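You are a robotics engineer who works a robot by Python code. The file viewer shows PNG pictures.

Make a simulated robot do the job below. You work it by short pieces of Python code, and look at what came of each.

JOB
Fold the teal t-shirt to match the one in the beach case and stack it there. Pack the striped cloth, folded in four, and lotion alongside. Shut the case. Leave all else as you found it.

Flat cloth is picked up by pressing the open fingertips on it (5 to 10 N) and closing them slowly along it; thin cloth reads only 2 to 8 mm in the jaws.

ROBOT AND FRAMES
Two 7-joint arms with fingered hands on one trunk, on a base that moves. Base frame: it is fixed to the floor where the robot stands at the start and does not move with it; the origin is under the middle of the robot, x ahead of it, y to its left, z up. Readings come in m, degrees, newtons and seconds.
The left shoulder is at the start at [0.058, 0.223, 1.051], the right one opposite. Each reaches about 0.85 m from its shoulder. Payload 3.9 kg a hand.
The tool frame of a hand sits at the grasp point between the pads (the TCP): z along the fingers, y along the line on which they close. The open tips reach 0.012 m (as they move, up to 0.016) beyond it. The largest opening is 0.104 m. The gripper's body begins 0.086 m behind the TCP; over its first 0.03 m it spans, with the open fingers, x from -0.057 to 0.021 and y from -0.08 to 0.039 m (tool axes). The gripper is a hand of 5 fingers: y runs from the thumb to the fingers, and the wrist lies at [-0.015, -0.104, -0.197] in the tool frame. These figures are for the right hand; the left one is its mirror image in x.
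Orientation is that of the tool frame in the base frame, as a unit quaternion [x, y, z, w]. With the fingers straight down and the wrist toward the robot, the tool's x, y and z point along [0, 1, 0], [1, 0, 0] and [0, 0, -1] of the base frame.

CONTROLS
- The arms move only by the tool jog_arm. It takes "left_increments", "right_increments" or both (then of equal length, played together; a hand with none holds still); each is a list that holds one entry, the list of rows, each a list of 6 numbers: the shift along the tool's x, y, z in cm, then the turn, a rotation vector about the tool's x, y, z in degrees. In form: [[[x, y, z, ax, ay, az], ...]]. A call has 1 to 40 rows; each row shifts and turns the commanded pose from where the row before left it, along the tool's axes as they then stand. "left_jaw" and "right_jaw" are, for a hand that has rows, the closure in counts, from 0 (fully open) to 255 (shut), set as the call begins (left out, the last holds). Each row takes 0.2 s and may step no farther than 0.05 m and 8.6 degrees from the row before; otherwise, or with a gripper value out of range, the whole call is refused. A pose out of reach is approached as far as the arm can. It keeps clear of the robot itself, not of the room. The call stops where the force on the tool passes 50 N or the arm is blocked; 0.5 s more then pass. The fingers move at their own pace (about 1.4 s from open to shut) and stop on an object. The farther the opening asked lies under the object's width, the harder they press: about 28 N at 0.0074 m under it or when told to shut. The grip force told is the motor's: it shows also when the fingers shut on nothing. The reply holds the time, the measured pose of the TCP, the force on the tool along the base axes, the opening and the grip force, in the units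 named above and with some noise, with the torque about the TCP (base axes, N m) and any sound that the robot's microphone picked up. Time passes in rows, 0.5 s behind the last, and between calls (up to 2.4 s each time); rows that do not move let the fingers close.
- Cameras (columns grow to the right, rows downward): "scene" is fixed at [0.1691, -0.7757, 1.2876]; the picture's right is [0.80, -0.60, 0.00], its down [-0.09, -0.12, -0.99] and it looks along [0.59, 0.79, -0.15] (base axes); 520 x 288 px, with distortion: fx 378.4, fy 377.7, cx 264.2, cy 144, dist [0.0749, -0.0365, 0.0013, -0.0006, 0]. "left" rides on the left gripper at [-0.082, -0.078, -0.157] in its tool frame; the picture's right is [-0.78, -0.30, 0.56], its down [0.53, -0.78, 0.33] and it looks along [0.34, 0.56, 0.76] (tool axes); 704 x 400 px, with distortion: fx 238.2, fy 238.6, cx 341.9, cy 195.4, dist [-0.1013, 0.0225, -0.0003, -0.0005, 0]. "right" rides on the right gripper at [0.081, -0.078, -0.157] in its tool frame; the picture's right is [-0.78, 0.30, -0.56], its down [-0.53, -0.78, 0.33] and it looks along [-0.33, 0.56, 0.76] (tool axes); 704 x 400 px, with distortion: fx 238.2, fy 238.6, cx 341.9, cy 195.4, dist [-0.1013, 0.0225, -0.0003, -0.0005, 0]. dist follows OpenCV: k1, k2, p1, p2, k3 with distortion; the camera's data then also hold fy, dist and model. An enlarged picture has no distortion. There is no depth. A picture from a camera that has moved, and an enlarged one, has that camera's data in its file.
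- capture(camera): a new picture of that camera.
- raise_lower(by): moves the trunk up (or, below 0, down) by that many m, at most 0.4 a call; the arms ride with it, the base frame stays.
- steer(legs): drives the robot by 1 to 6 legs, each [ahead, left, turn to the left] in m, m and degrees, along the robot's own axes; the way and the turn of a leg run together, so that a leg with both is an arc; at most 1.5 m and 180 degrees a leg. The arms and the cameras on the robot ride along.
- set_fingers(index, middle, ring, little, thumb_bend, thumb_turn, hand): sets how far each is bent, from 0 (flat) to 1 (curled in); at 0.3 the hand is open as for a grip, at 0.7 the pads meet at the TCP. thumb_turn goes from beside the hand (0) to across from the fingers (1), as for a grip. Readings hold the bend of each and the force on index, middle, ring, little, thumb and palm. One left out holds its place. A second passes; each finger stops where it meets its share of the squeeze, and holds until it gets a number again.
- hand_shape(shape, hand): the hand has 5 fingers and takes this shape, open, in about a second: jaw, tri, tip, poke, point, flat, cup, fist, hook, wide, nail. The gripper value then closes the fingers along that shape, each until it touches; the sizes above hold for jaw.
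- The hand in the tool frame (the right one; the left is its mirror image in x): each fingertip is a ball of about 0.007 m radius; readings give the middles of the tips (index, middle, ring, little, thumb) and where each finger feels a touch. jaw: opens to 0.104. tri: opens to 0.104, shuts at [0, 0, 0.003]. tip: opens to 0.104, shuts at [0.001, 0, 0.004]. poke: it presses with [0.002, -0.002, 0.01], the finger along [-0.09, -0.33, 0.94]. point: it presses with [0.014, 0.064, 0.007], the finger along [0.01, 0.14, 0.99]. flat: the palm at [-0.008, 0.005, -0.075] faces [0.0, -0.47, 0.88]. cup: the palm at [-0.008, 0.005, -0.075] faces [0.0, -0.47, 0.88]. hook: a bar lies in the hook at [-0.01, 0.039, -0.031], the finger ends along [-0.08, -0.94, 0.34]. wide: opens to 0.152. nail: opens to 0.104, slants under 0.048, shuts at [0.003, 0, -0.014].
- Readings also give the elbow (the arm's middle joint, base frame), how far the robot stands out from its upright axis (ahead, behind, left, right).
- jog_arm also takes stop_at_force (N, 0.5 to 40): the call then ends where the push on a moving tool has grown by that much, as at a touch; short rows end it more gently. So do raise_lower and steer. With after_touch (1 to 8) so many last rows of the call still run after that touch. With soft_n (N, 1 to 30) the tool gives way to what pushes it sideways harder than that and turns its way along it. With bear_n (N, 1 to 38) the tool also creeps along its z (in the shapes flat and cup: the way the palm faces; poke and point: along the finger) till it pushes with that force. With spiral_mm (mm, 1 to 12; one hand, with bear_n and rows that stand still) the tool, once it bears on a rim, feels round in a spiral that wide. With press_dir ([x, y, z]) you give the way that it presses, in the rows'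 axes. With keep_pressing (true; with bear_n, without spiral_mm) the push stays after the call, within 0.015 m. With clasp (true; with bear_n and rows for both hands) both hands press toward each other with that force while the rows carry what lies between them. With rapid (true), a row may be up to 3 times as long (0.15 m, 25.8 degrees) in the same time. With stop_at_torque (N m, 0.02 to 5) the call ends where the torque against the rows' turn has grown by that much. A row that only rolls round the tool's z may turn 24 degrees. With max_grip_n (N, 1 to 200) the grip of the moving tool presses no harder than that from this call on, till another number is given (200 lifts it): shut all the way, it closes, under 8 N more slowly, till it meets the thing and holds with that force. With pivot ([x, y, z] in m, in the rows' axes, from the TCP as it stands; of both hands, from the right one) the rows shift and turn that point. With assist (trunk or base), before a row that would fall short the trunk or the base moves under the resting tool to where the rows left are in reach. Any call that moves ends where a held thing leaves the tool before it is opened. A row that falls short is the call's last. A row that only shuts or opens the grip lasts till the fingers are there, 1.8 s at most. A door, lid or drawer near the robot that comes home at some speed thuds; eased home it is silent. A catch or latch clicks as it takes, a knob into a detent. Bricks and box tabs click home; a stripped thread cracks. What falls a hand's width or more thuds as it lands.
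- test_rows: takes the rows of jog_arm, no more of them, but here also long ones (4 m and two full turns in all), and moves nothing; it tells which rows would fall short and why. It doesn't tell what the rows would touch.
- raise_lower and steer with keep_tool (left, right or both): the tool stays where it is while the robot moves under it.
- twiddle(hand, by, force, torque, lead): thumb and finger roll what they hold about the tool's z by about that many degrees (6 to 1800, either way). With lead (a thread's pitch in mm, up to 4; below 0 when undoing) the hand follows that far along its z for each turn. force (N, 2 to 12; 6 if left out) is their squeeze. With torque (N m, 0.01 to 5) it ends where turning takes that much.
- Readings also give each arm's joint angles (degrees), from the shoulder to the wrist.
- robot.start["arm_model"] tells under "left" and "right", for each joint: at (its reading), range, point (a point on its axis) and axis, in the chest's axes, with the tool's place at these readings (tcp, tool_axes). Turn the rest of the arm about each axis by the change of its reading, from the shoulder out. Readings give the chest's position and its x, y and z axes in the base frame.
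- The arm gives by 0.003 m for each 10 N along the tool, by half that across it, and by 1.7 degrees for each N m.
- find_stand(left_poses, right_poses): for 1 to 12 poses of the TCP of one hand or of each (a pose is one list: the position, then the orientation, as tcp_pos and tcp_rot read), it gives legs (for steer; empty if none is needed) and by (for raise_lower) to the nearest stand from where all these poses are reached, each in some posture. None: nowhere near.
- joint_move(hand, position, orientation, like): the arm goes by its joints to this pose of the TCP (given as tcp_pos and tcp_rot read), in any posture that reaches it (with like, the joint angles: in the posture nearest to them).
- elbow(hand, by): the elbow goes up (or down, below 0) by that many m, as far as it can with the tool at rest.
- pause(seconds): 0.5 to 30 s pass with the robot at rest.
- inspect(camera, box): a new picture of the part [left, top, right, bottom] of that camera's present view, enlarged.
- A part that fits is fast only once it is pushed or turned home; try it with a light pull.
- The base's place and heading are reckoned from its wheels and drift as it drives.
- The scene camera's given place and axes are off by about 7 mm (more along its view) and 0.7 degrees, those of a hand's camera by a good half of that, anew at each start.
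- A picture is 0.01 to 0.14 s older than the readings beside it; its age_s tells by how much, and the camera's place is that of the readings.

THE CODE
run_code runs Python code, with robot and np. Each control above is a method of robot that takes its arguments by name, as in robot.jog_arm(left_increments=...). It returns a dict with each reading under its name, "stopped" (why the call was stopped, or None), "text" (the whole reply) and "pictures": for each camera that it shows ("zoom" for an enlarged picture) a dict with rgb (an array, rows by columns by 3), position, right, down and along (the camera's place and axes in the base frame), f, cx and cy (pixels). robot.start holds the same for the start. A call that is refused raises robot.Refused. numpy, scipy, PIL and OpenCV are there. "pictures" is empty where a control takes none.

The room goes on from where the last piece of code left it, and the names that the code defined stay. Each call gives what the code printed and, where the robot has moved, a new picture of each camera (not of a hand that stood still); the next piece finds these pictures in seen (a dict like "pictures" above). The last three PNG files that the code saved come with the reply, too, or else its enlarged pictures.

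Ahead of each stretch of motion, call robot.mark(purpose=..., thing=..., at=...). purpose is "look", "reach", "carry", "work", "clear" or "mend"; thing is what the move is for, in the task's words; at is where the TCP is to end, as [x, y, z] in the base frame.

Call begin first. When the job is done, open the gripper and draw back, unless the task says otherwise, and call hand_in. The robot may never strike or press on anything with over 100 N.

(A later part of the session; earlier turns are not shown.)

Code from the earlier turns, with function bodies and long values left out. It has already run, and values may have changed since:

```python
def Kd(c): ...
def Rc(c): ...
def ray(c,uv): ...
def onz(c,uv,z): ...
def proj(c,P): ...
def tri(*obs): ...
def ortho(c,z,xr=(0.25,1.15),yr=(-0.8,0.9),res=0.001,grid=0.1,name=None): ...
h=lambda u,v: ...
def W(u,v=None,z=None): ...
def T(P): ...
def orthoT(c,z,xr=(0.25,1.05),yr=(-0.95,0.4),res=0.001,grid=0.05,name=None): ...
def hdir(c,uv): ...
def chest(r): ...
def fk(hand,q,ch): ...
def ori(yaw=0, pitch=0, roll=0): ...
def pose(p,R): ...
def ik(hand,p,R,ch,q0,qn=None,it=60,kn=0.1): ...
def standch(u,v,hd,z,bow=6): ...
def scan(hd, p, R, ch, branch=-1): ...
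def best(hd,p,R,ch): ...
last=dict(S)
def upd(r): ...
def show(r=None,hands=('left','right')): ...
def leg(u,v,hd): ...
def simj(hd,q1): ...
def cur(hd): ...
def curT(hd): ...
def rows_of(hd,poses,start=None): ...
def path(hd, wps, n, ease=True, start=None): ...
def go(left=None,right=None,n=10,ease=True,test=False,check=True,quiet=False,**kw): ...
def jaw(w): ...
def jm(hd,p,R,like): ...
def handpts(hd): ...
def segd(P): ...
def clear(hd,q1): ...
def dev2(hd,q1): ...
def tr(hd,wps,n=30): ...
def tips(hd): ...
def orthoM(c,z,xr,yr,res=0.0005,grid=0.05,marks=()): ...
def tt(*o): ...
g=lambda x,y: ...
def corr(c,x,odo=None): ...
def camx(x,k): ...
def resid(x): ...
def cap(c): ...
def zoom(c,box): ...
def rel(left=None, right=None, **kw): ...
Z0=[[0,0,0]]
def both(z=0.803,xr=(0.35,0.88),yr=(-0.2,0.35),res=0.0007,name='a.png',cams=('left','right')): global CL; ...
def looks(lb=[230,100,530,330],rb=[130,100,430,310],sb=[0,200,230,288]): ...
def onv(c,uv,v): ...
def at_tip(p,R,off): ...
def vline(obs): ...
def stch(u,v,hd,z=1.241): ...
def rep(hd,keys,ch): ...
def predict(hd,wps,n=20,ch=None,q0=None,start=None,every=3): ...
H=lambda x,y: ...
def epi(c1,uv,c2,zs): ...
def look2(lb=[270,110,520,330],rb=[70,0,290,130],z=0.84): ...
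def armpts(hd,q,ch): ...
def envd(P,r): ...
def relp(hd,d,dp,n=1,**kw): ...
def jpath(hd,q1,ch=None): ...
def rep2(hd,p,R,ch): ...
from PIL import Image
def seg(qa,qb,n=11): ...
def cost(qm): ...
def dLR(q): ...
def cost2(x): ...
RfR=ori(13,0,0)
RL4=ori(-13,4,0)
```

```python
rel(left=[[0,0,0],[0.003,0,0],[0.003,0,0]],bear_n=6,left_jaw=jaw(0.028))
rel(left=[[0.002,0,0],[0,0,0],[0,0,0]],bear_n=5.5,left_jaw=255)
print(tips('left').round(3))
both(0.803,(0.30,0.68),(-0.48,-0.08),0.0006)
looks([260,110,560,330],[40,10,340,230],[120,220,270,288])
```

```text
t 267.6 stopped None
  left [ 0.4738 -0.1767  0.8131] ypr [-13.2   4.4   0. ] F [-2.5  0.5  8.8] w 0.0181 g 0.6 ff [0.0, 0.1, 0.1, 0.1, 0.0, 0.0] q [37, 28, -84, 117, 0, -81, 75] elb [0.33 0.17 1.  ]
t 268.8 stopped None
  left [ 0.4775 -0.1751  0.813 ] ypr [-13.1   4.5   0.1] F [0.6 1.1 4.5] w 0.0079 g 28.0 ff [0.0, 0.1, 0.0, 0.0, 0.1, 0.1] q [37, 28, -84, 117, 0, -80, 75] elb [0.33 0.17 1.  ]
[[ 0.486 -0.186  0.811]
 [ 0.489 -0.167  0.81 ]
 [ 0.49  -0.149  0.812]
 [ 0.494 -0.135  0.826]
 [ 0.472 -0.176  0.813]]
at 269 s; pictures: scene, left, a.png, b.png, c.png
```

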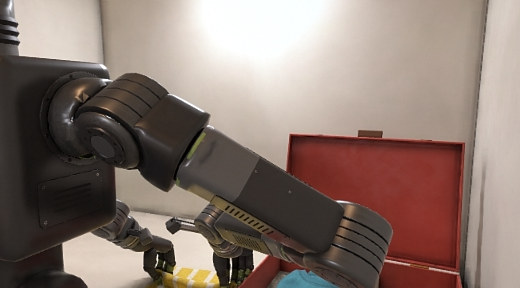

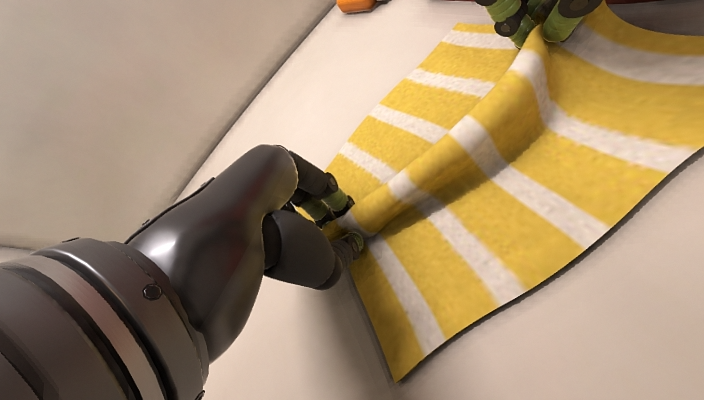

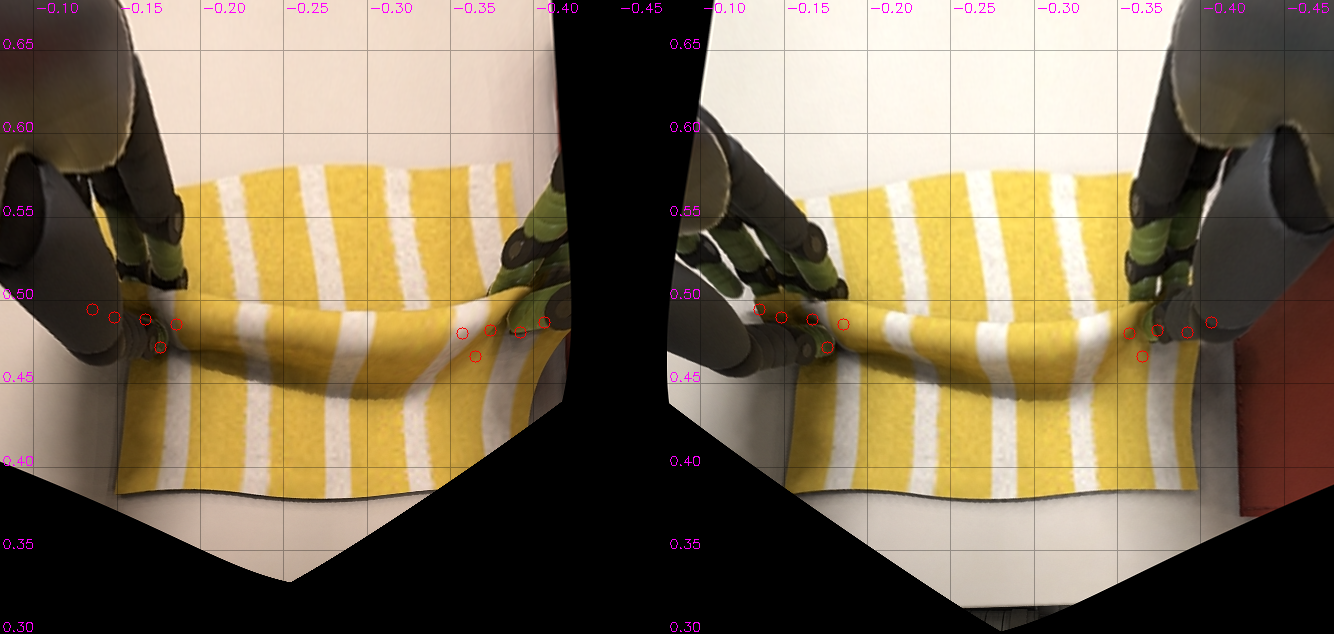

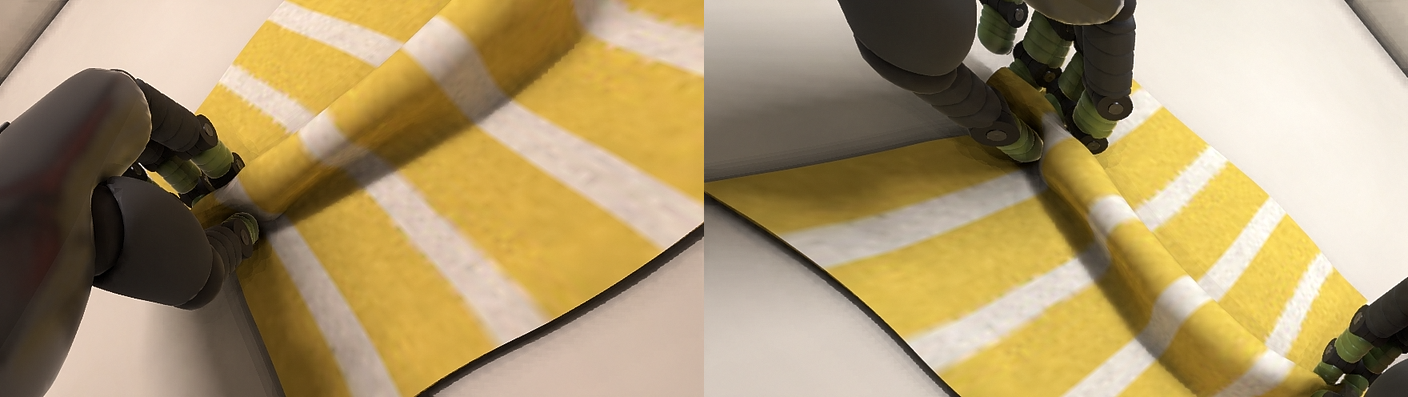

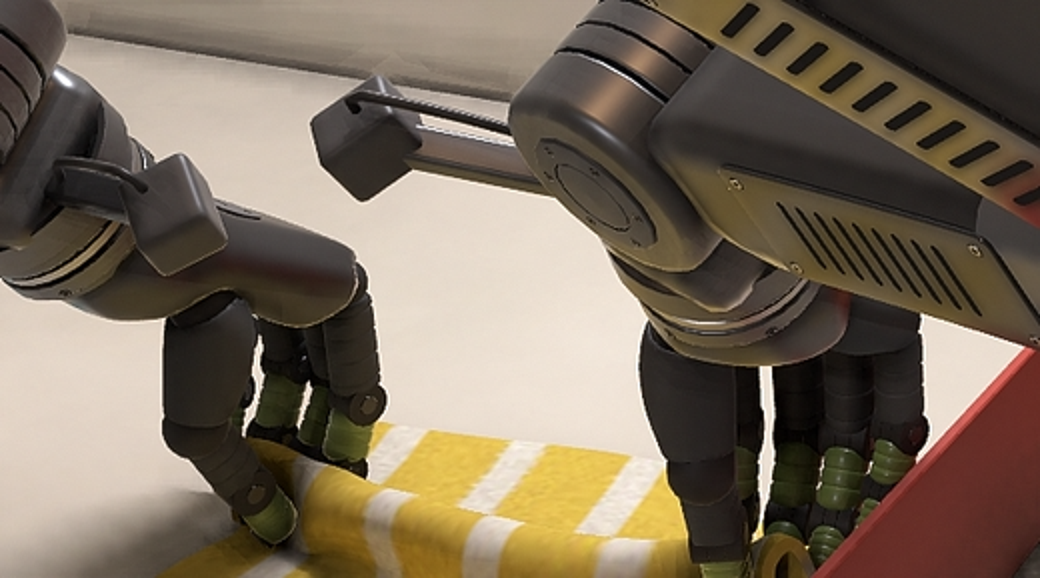

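```python
robot.mark(purpose='work',thing='striped cloth',at=list(W(0.48,-0.36,0.94)))
go(left=[((0.478,-0.172,0.835),RL4),((0.478,-0.163,0.928),ori(-13,0,0))],right=[((0.472,-0.364,0.85),RfR),((0.478,-0.355,0.94),RfR)],n=10)
looks([300,0,704,400],[0,0,404,400],[100,180,290,288])
```

```text
t 271.3 stopped None
  left [ 0.4778 -0.1628  0.9255] ypr [-13.   -0.3   0. ] F [-0.2 -0.3 -0.2] w 0.0 g 27.7 ff [0.1, 0.0, 0.0, 0.0, 0.0, 0.0] q [47, 27, -74, 129, 20, -97, 69] elb [0.37 0.17 1.04]
  right [ 0.4781 -0.3542  0.9388] ypr [13.   0.3 -0. ] F [ 0.6 -0.1  0.5] w 0.0035 g 28.7 ff [0.0, 0.0, 0.0, 0.0, 0.0, 0.0] q [43, 57, -65, 140, 29, -80, 62] elb [ 0.28 -0.68  1.1 ]
at 272 s; pictures: scene, right, left, b.png, c.png
```

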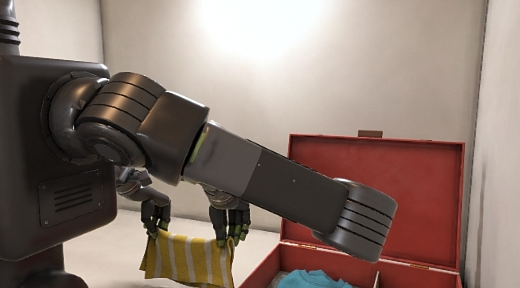

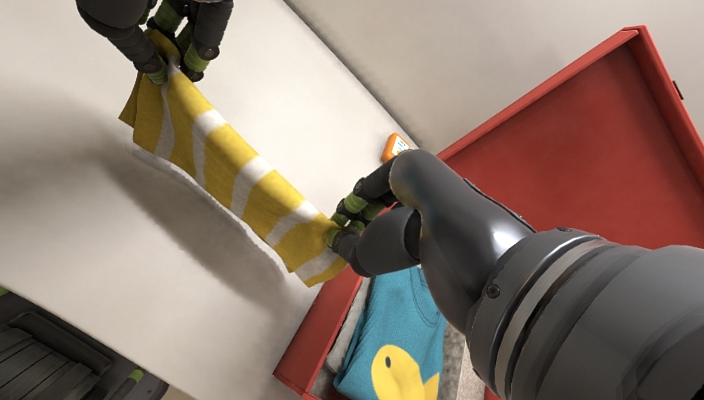

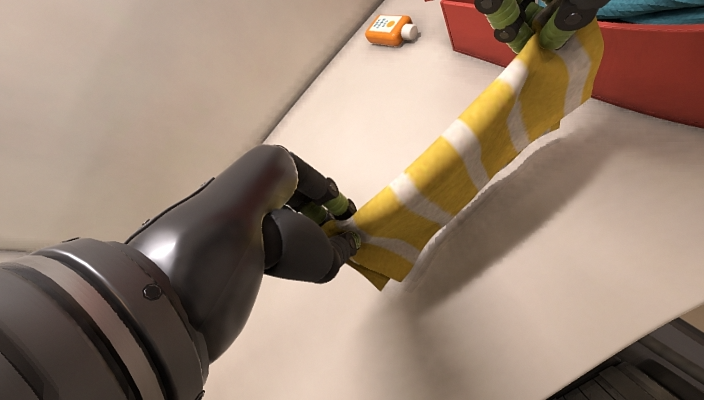

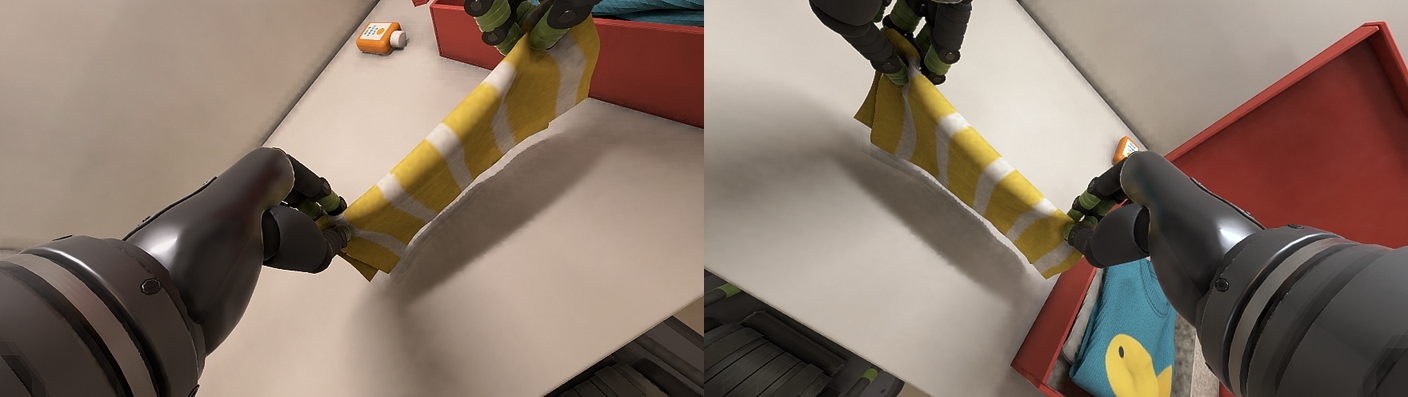

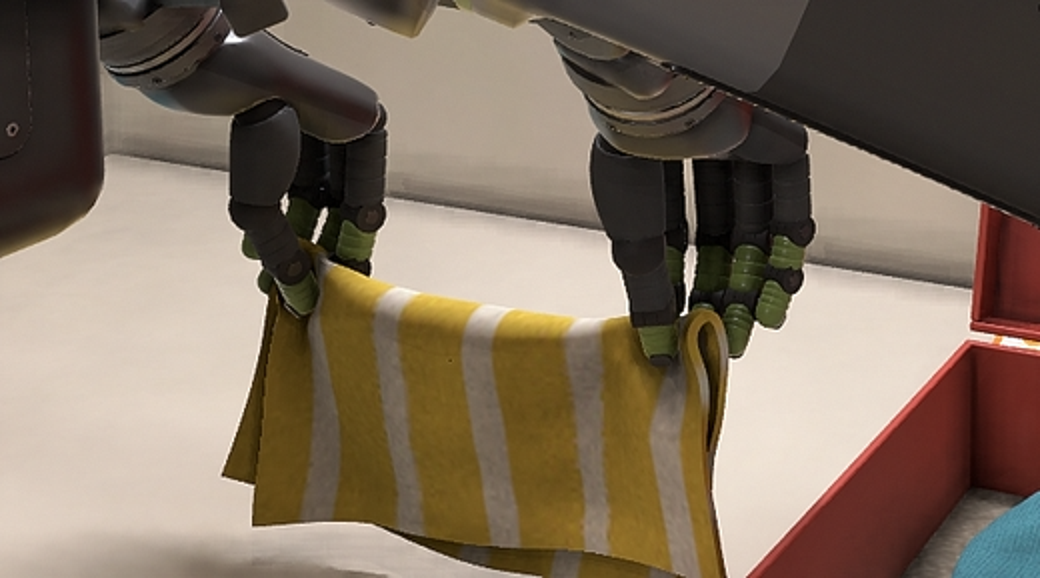

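```python
robot.mark(purpose='work',thing='striped cloth',at=list(W(0.59,-0.345,0.826)))
wR=[((0.50,-0.352,0.908),ori(13,-2,0)),((0.54,-0.349,0.868),ori(13,-6,0)),((0.575,-0.346,0.84),ori(13,-11,0)),((0.592,-0.345,0.826),ori(13,-14,0))]
wL=[((0.498,-0.159,0.897),ori(-13,-2,0)),((0.535,-0.156,0.86),ori(-13,-6,0)),((0.567,-0.153,0.836),ori(-13,-11,0)),((0.581,-0.152,0.826),ori(-13,-14,0))]
go(left=wL,right=wR,n=14)
both(0.806,(0.38,0.72),(-0.45,-0.05),0.0006)
looks([300,0,704,400],[0,0,404,400],[100,180,290,288])
```

```text
t 276.2 stopped None
  left [ 0.5815 -0.1527  0.8239] ypr [-13.1 -14.3  -0. ] F [ 0.6 -0.1  0. ] w 0.0 g 28.0 ff [0.0, 0.1, 0.0, 0.0, 0.0, 0.0] q [49, 22, -71, 93, 35, -78, 52] elb [0.38 0.14 1.04]
  right [ 0.5913 -0.3458  0.8267] ypr [ 13.1 -14.1  -0.2] F [ 0.7  0.5 -0.4] w 0.0034 g 27.8 ff [0.0, 0.1, 0.0, 0.0, 0.0, 0.0] q [48, 39, -69, 98, 42, -70, 43] elb [ 0.35 -0.6   1.07]
at 276 s; pictures: scene, right, left, a.png, b.png, c.png
```

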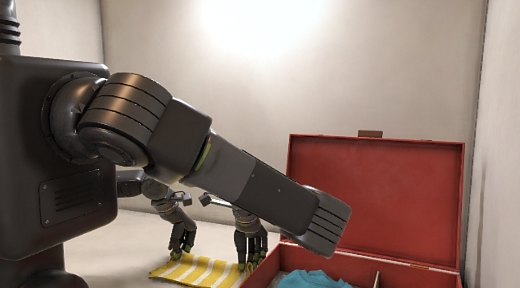

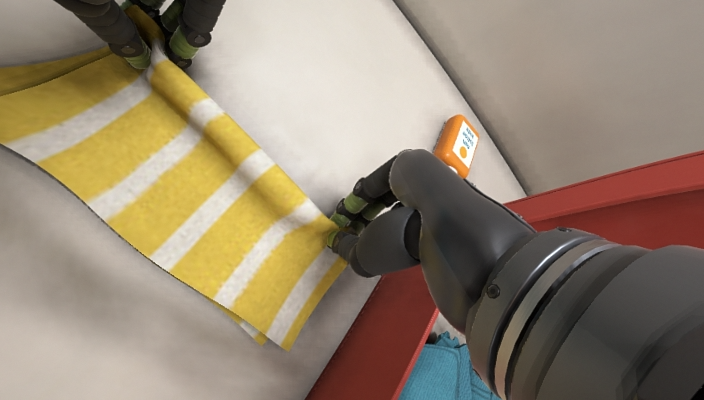

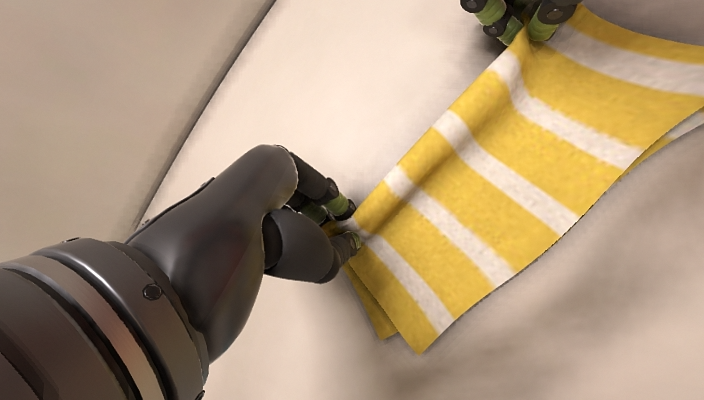

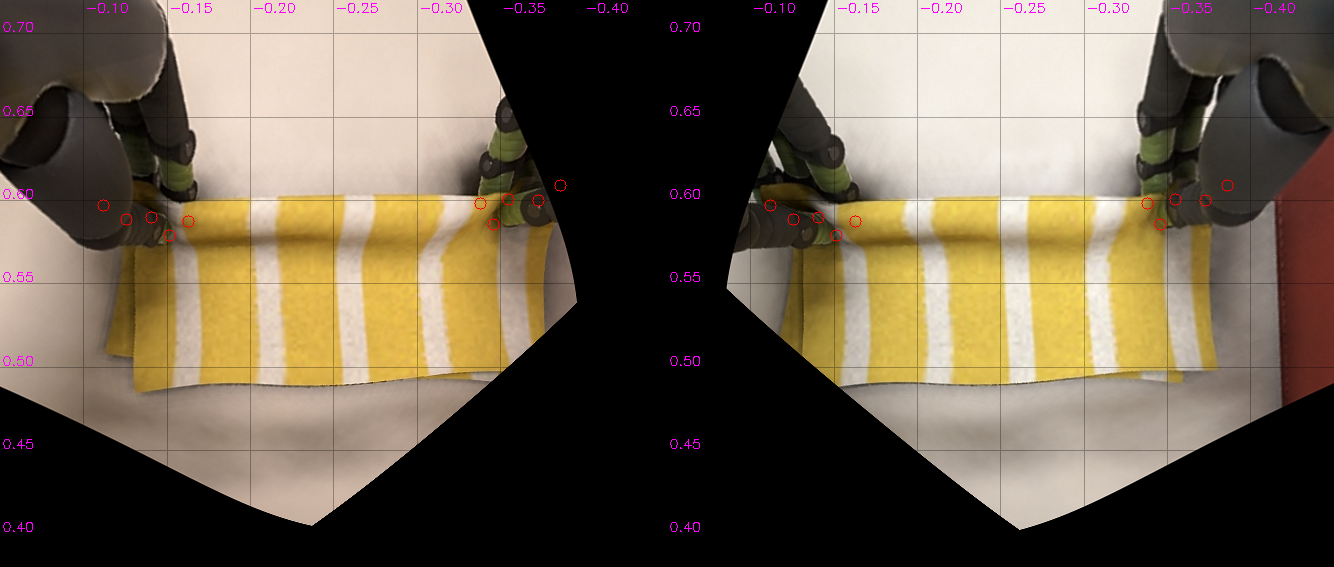

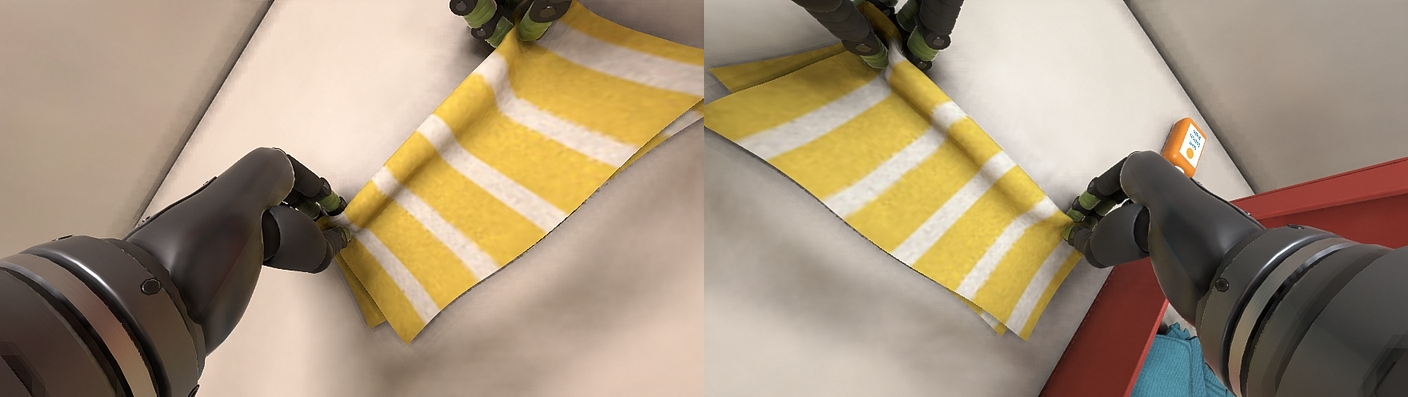

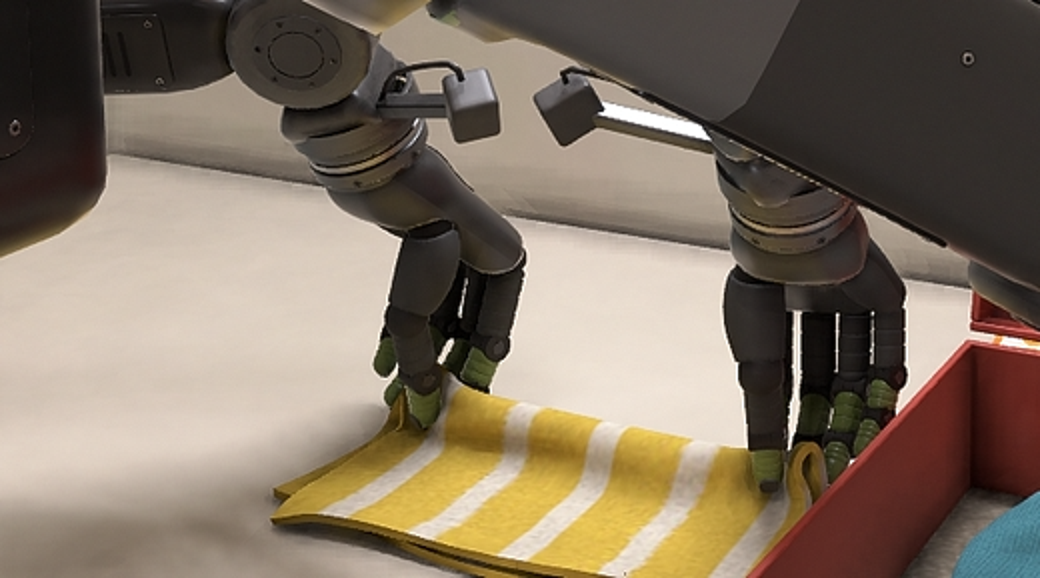

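```python
robot.mark(purpose='clear',thing='striped cloth',at=list(W(0.635,-0.345,0.86)))
d=[[0.004,0,0.001],[0.008,0,0.002],[0.009,0,0.002],[0.009,0,0.002],[0.008,0,0.002],[0.006,0,0.004],[0.003,0,0.010],[0,0,0.012]]
rel(left=d,right=d,left_jaw=jaw(0.05),right_jaw=jaw(0.05))
both(0.806,(0.42,0.72),(-0.45,-0.05),0.0006)
looks([300,100,704,400],[0,100,404,400],[100,200,290,288])
```

```text
t 278.2 stopped None
  left [ 0.63   -0.1528  0.8603] ypr [-13.1 -14.3  -0. ] F [ 0.6 -0.6 -0.5] w 0.0498 g 0.0 ff [0.0, 0.0, 0.0, 0.1, 0.0, 0.1] q [56, 20, -70, 86, 41, -78, 47] elb [0.41 0.13 1.07]
  right [ 0.6379 -0.3461  0.8606] ypr [ 13.2 -14.1  -0.1] F [-0.4  0.3 -0.5] w 0.0497 g 0.1 ff [0.0, 0.1, 0.0, 0.1, 0.1, 0.0] q [54, 35, -66, 90, 48, -72, 37] elb [ 0.38 -0.59  1.08]
at 278 s; pictures: scene, right, left, a.png, b.png, c.png
```

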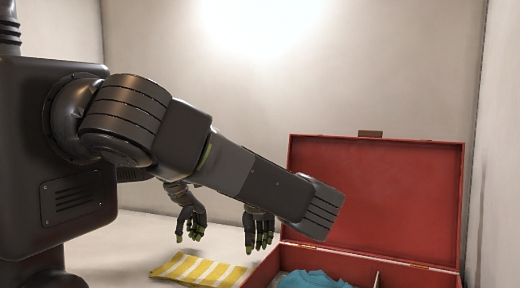

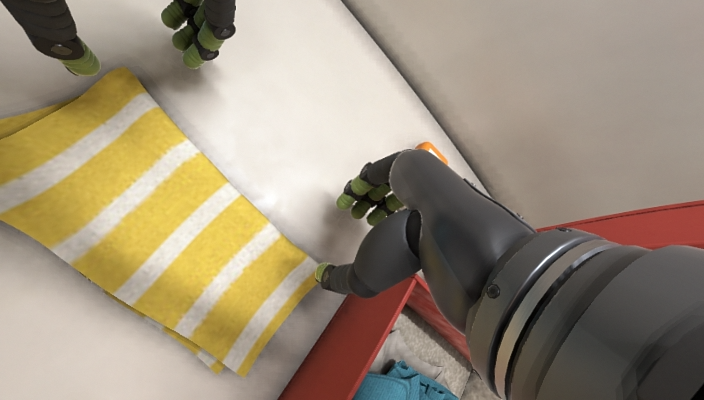

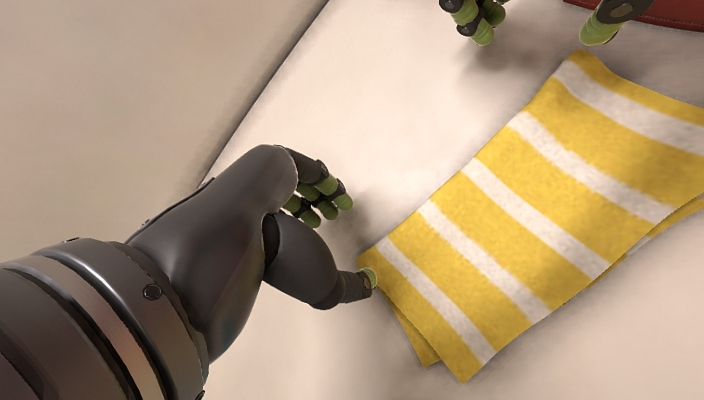

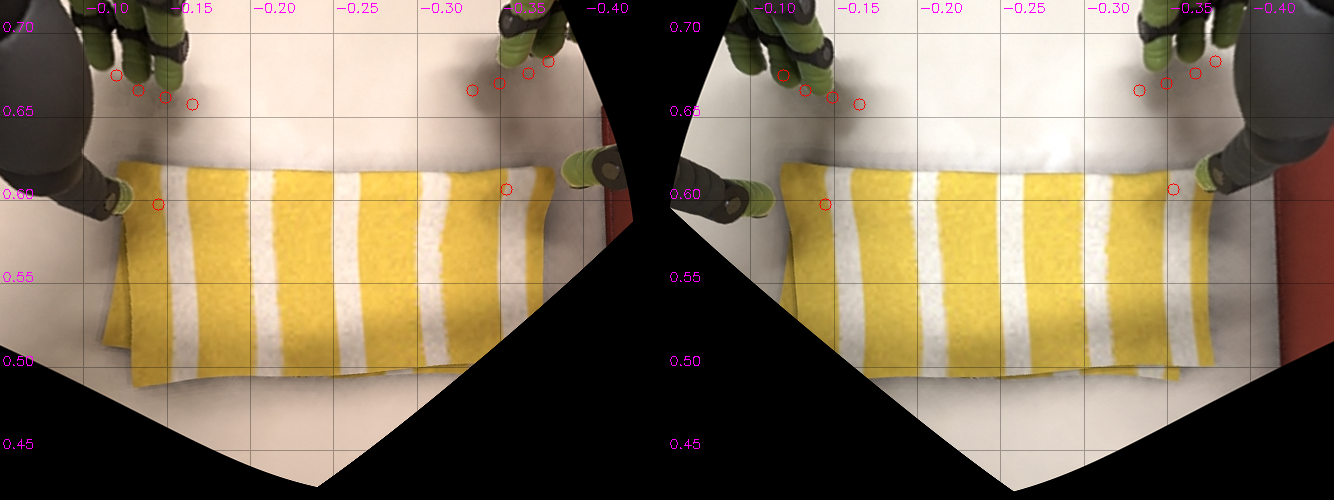

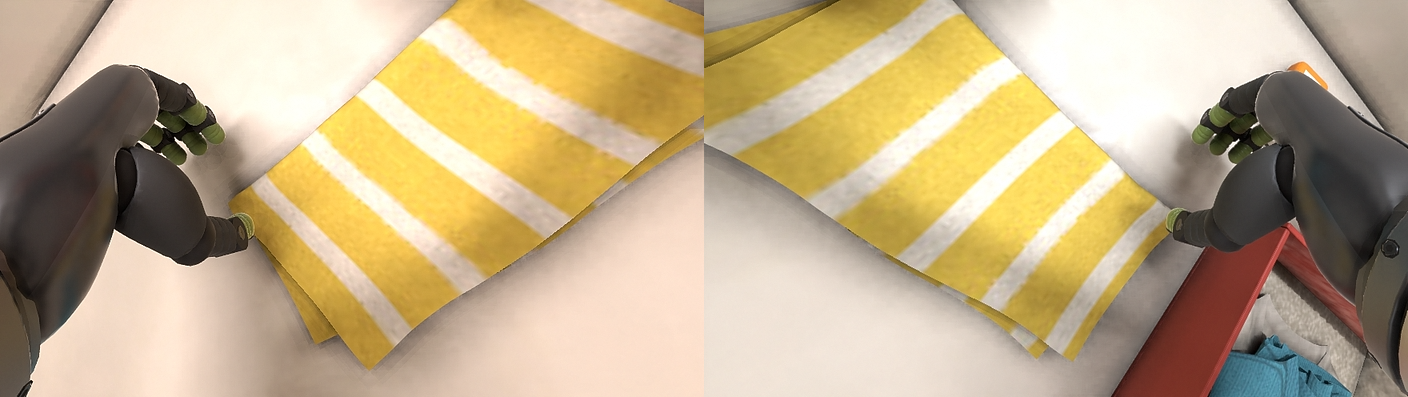

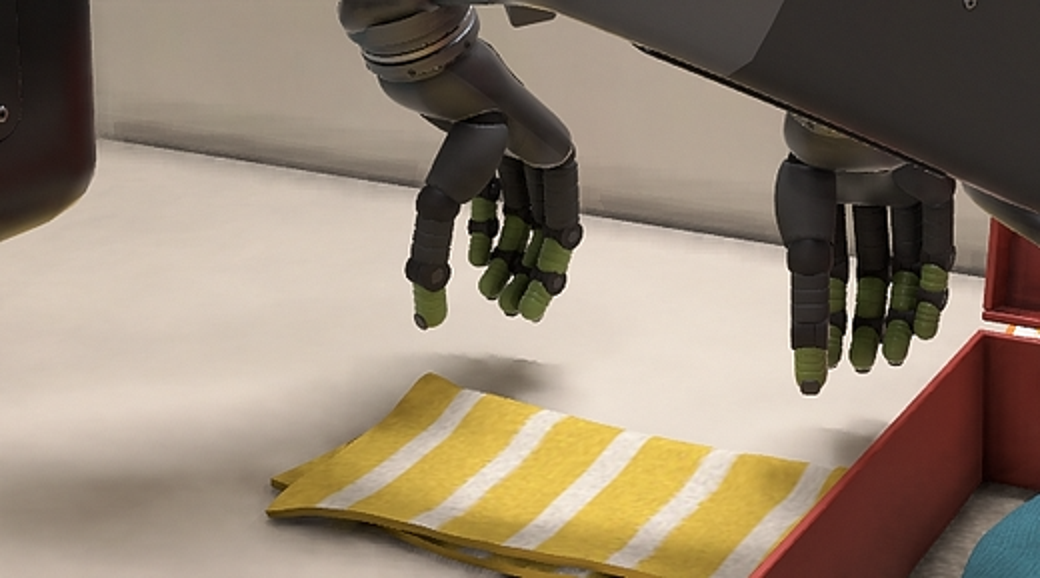

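```python
ch=chest(last)
R90=ori(90,0,0)
w1=[((0.60,-0.31,0.885),ori(45,-6,0)),((0.55,-0.246,0.86),R90)]
q1=predict('right',w1,n=12)
st=(W(0.55,-0.246,0.86),R90)
w2=[((0.55,-0.246,0.815),R90)]
q2=predict('right',w2,n=3,q0=q1,start=st);print(envd(*armpts('right',q2,ch)))
st=(W(0.55,-0.246,0.815),R90)
w3=[((0.55,-0.246,0.94),R90),((0.53,-0.36,1.03),ori(70,0,0)),((0.47,-0.62,1.03),ori(20,0,0)),((0.42,-0.752,1.01),ori(0,0,0)),((0.41,-0.752,0.935),ori(0,0,0)),((0.51,-0.752,0.835),ori(0,-14,0))]
q3=predict('right',w3,n=42,q0=q2,start=st);print(envd(*armpts('right',q3,ch)))
```

```text
[ 0.62 -0.33  0.88] [54, 39, -67, 98, 53, -66, 22] elb [ 0.36 -0.61  1.09] err 0.0
   [ 0.59 -0.3   0.88] [54, 41, -68, 101, 62, -59, 3] elb [ 0.36 -0.61  1.09] err 0.0
   [ 0.57 -0.28  0.88] [54, 39, -70, 98, 74, -57, -20] elb [ 0.36 -0.61  1.09] err 0.0
   [ 0.55 -0.25  0.86] [54, 35, -72, 93, 85, -59, -43] elb [ 0.37 -0.58  1.08] err 0.0
   [ 0.55 -0.25  0.82] [50, 33, -73, 88, 84, -55, -48] elb [ 0.37 -0.57  1.06] err 0.0
{'lid': np.float64(0.08745940958287446), 'box': np.float64(0.09190489773083942), 'tab': np.float64(-0.005000000000000081), 'wall': np.float64(0.23249999999999998)}
   [ 0.55 -0.25  0.89] [56, 36, -71, 96, 86, -61, -41] elb [ 0.38 -0.59  1.09] err 0.0
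   [ 0.55 -0.25  0.94] [61, 37, -68, 100, 88, -65, -36] elb [ 0.39 -0.59  1.11] err 0.0
   [ 0.54 -0.28  0.99] [64, 45, -65, 109, 89, -67, -24] elb [ 0.37 -0.63  1.14] err 0.0
   [ 0.53 -0.35  1.03] [64, 57, -60, 115, 92, -67, -20] elb [ 0.32 -0.68  1.16] err 0.0
   [ 0.52 -0.4   1.03] [61, 69, -58, 120, 92, -63, -14] elb [ 0.27 -0.71  1.18] err 0.0
   [ 0.51 -0.47  1.03] [57, 81, -57, 123, 93, -56, -11] elb [ 0.21 -0.73  1.21] err 0.0
   [ 0.49 -0.53  1.03] [55, 94, -59, 123, 95, -49, -9] elb [ 0.15 -0.74  1.25] err 0.0
   [ 0.48 -0.6   1.03] [53, 104, -62, 122, 97, -42, -7] elb [ 0.1  -0.73  1.29] err 0.0
   [ 0.45 -0.66  1.03] [54, 112, -67, 118, 103, -37, -11] elb [ 0.07 -0.72  1.31] err 0.0
   [ 0.43 -0.73  1.02] [56, 116, -75, 111, 110, -34, -18] elb [ 0.04 -0.71  1.32] err 0.0
   [ 0.42 -0.75  0.99] [54, 116, -79, 110, 108, -27, -14] elb [ 0.04 -0.71  1.32] err 0.0
   [ 0.41 -0.75  0.92] [51, 111, -87, 107, 104, -18, -14] elb [ 0.07 -0.73  1.3 ] err 0.0
   [ 0.44 -0.75  0.87] [46, 99, -83, 97, 95, -24, -4] elb [ 0.12 -0.74  1.27] err 0.0
   [ 0.51 -0.75  0.84] [49, 82, -78, 80, 92, -37, -4] elb [ 0.2  -0.73  1.2 ] err 0.0
{'lid': np.float64(0.0576963663602695), 'box': np.float64(-0.04), 'tab': np.float64(0.0023000000000000034), 'wall': np.float64(0.053099999999999974)}
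at 278 s; pictures: none, as the robot has not moved
```

```python
R90=ori(90,0.7,0)
robot.mark(purpose='reach',thing='striped cloth',at=list(W(0.55,-0.247,0.816)))
go(left=[((0.60,-0.07,0.90),ori(-16,-6,0)),((0.55,0.02,0.92),ori(-20,0,0))],right=[((0.61,-0.32,0.872),ori(42,-6,0)),((0.562,-0.258,0.862),ori(82,0,0)),((0.551,-0.247,0.838),R90)],n=16,right_jaw=jaw(0.06))
both(0.808,(0.42,0.72),(-0.45,-0.05),0.0006)
```

```text
t 282.7 stopped None
  left [0.5481 0.0212 0.918 ] ypr [-19.9   0.1  -0.1] F [ 0.1 -0.5  0.5] w 0.0498 g 0.0 ff [0.0, 0.0, 0.0, 0.1, 0.1, 0.1] q [45, 62, -62, 124, 41, -61, 44] elb [0.27 0.31 1.13]
  right [ 0.5512 -0.2459  0.8385] ypr [89.7  0.7  0.3] F [-0.3  0.2 -1. ] w 0.0601 g 0.0 ff [0.1, 0.1, 0.0, 0.0, 0.0, 0.1] q [51, 34, -71, 90, 85, -57, -46] elb [ 0.37 -0.58  1.07]
at 283 s; pictures: scene, right, left, a.png
```

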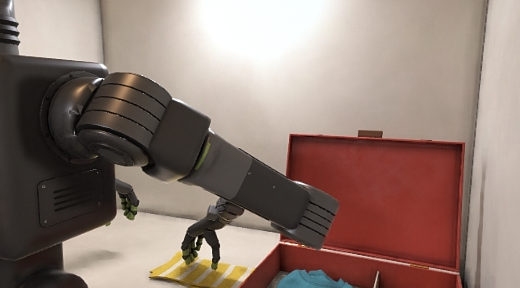

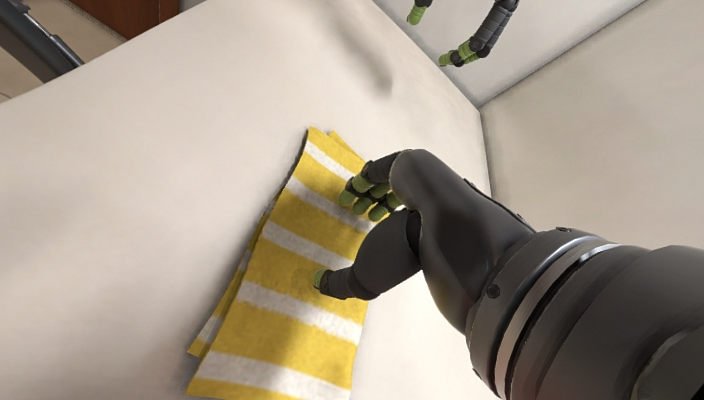

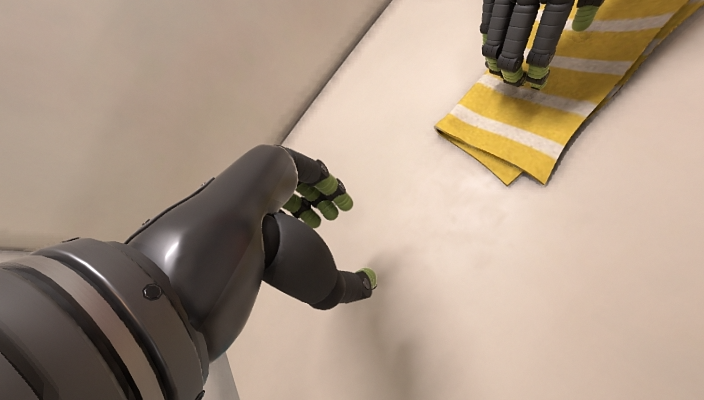

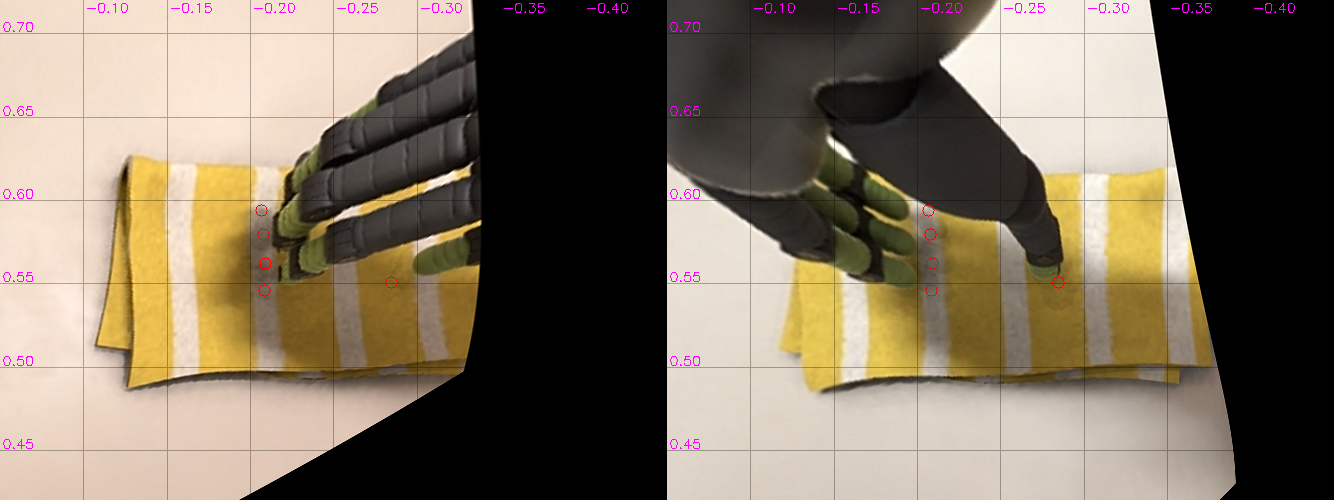

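```python
rel(right=[[0,0,-0.006],[0,0,-0.005]]+Z0*6,bear_n=6.5)
print(tips('right').round(3))
for w in (0.045,0.030):
    rel(right=Z0*2,bear_n=6.5,right_jaw=jaw(w))
both(0.808,(0.42,0.72),(-0.45,-0.05),0.0006)
looks([400,0,704,220],[160,110,460,400],[100,200,290,288])
```

```text
t 284.7 stopped None
  right [ 0.5517 -0.246   0.8161] ypr [89.8  0.8  0.3] F [-0.6 -0.4  5.4] w 0.0602 g 0.1 ff [0.1, 0.0, 0.1, 0.0, 0.0, 0.0] q [50, 33, -72, 88, 85, -55, -49] elb [ 0.37 -0.58  1.06]
[[ 0.546 -0.208  0.813]
 [ 0.563 -0.209  0.812]
 [ 0.58  -0.208  0.816]
 [ 0.594 -0.207  0.829]
 [ 0.551 -0.284  0.813]]
t 285.7 stopped None
  right [ 0.5517 -0.2457  0.816 ] ypr [89.8  0.8  0.3] F [-0.6 -0.4  6. ] w 0.0491 g 22.9 ff [0.0, 0.1, 0.1, 0.0, 0.0, 0.0] q [50, 33, -72, 88, 85, -55, -49] elb [ 0.37 -0.58  1.06]
t 287.1 stopped None
  right [ 0.5512 -0.2433  0.8153] ypr [89.8  1.1  0.2] F [0.2 2.4 7.9] w 0.0182 g 1.2 ff [0.0, 0.0, 0.0, 0.1, 0.0, 0.1] q [49, 33, -72, 87, 85, -55, -49] elb [ 0.36 -0.58  1.06]
at 287 s; pictures: scene, right, a.png, b.png, c.png
```

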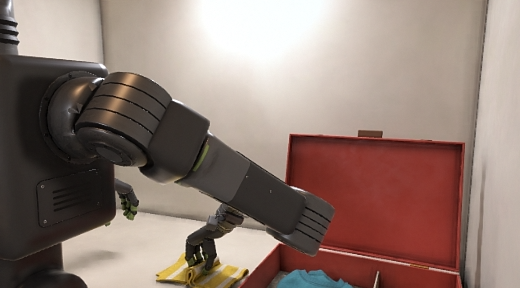

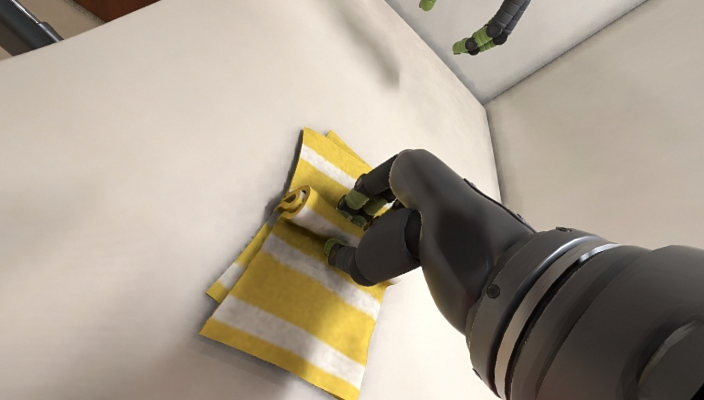

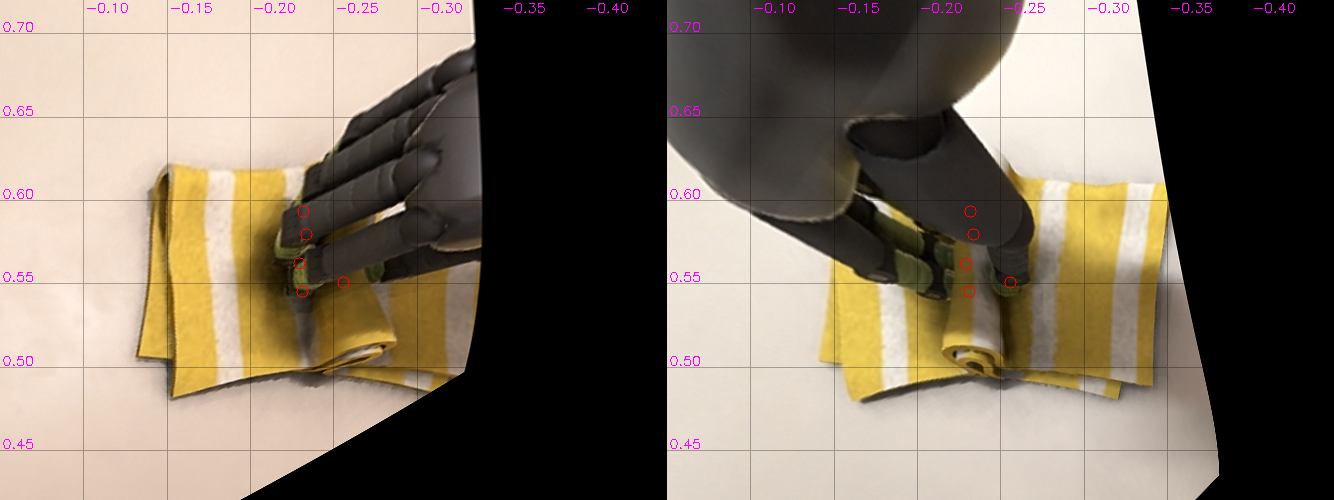

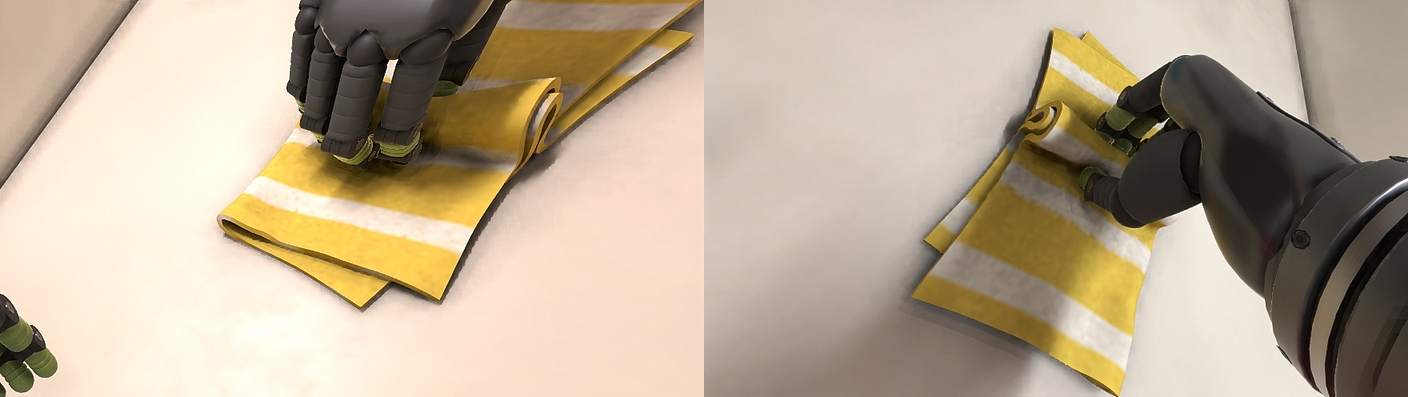

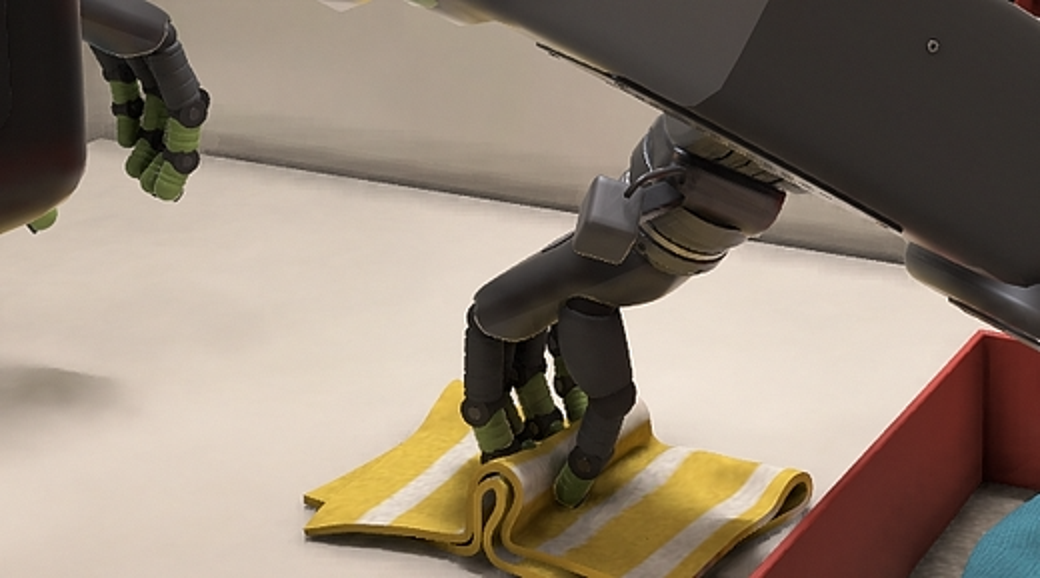

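```python
rel(right=Z0*3,bear_n=5.5,right_jaw=255)
robot.mark(purpose='work',thing='striped cloth',at=list(W(0.54,-0.26,0.97)))
go(right=[((0.551,-0.244,0.87),R90),((0.545,-0.255,0.965),ori(86,0,0))],n=10)
looks([400,0,704,220],[160,110,460,400],[100,170,290,288])
```

```text
t 288.4 stopped None
  right [ 0.5521 -0.2466  0.8154] ypr [89.5  0.9  0.1] F [ 0.2 -1.1  7.8] w 0.0089 g 27.9 ff [0.0, 0.0, 0.1, 0.0, 0.1, 0.1] q [49, 33, -72, 87, 85, -55, -49] elb [ 0.36 -0.58  1.06]
t 291.7 stopped None
  right [ 0.5437 -0.2541  0.9624] ypr [86.7 -0.1  0.1] F [-0.5  0.4  0.1] w 0.001 g 28.1 ff [0.0, 0.0, 0.1, 0.1, 0.1, 0.1] q [61, 39, -67, 104, 87, -66, -30] elb [ 0.38 -0.61  1.12]
at 293 s; pictures: scene, right, b.png, c.png
```

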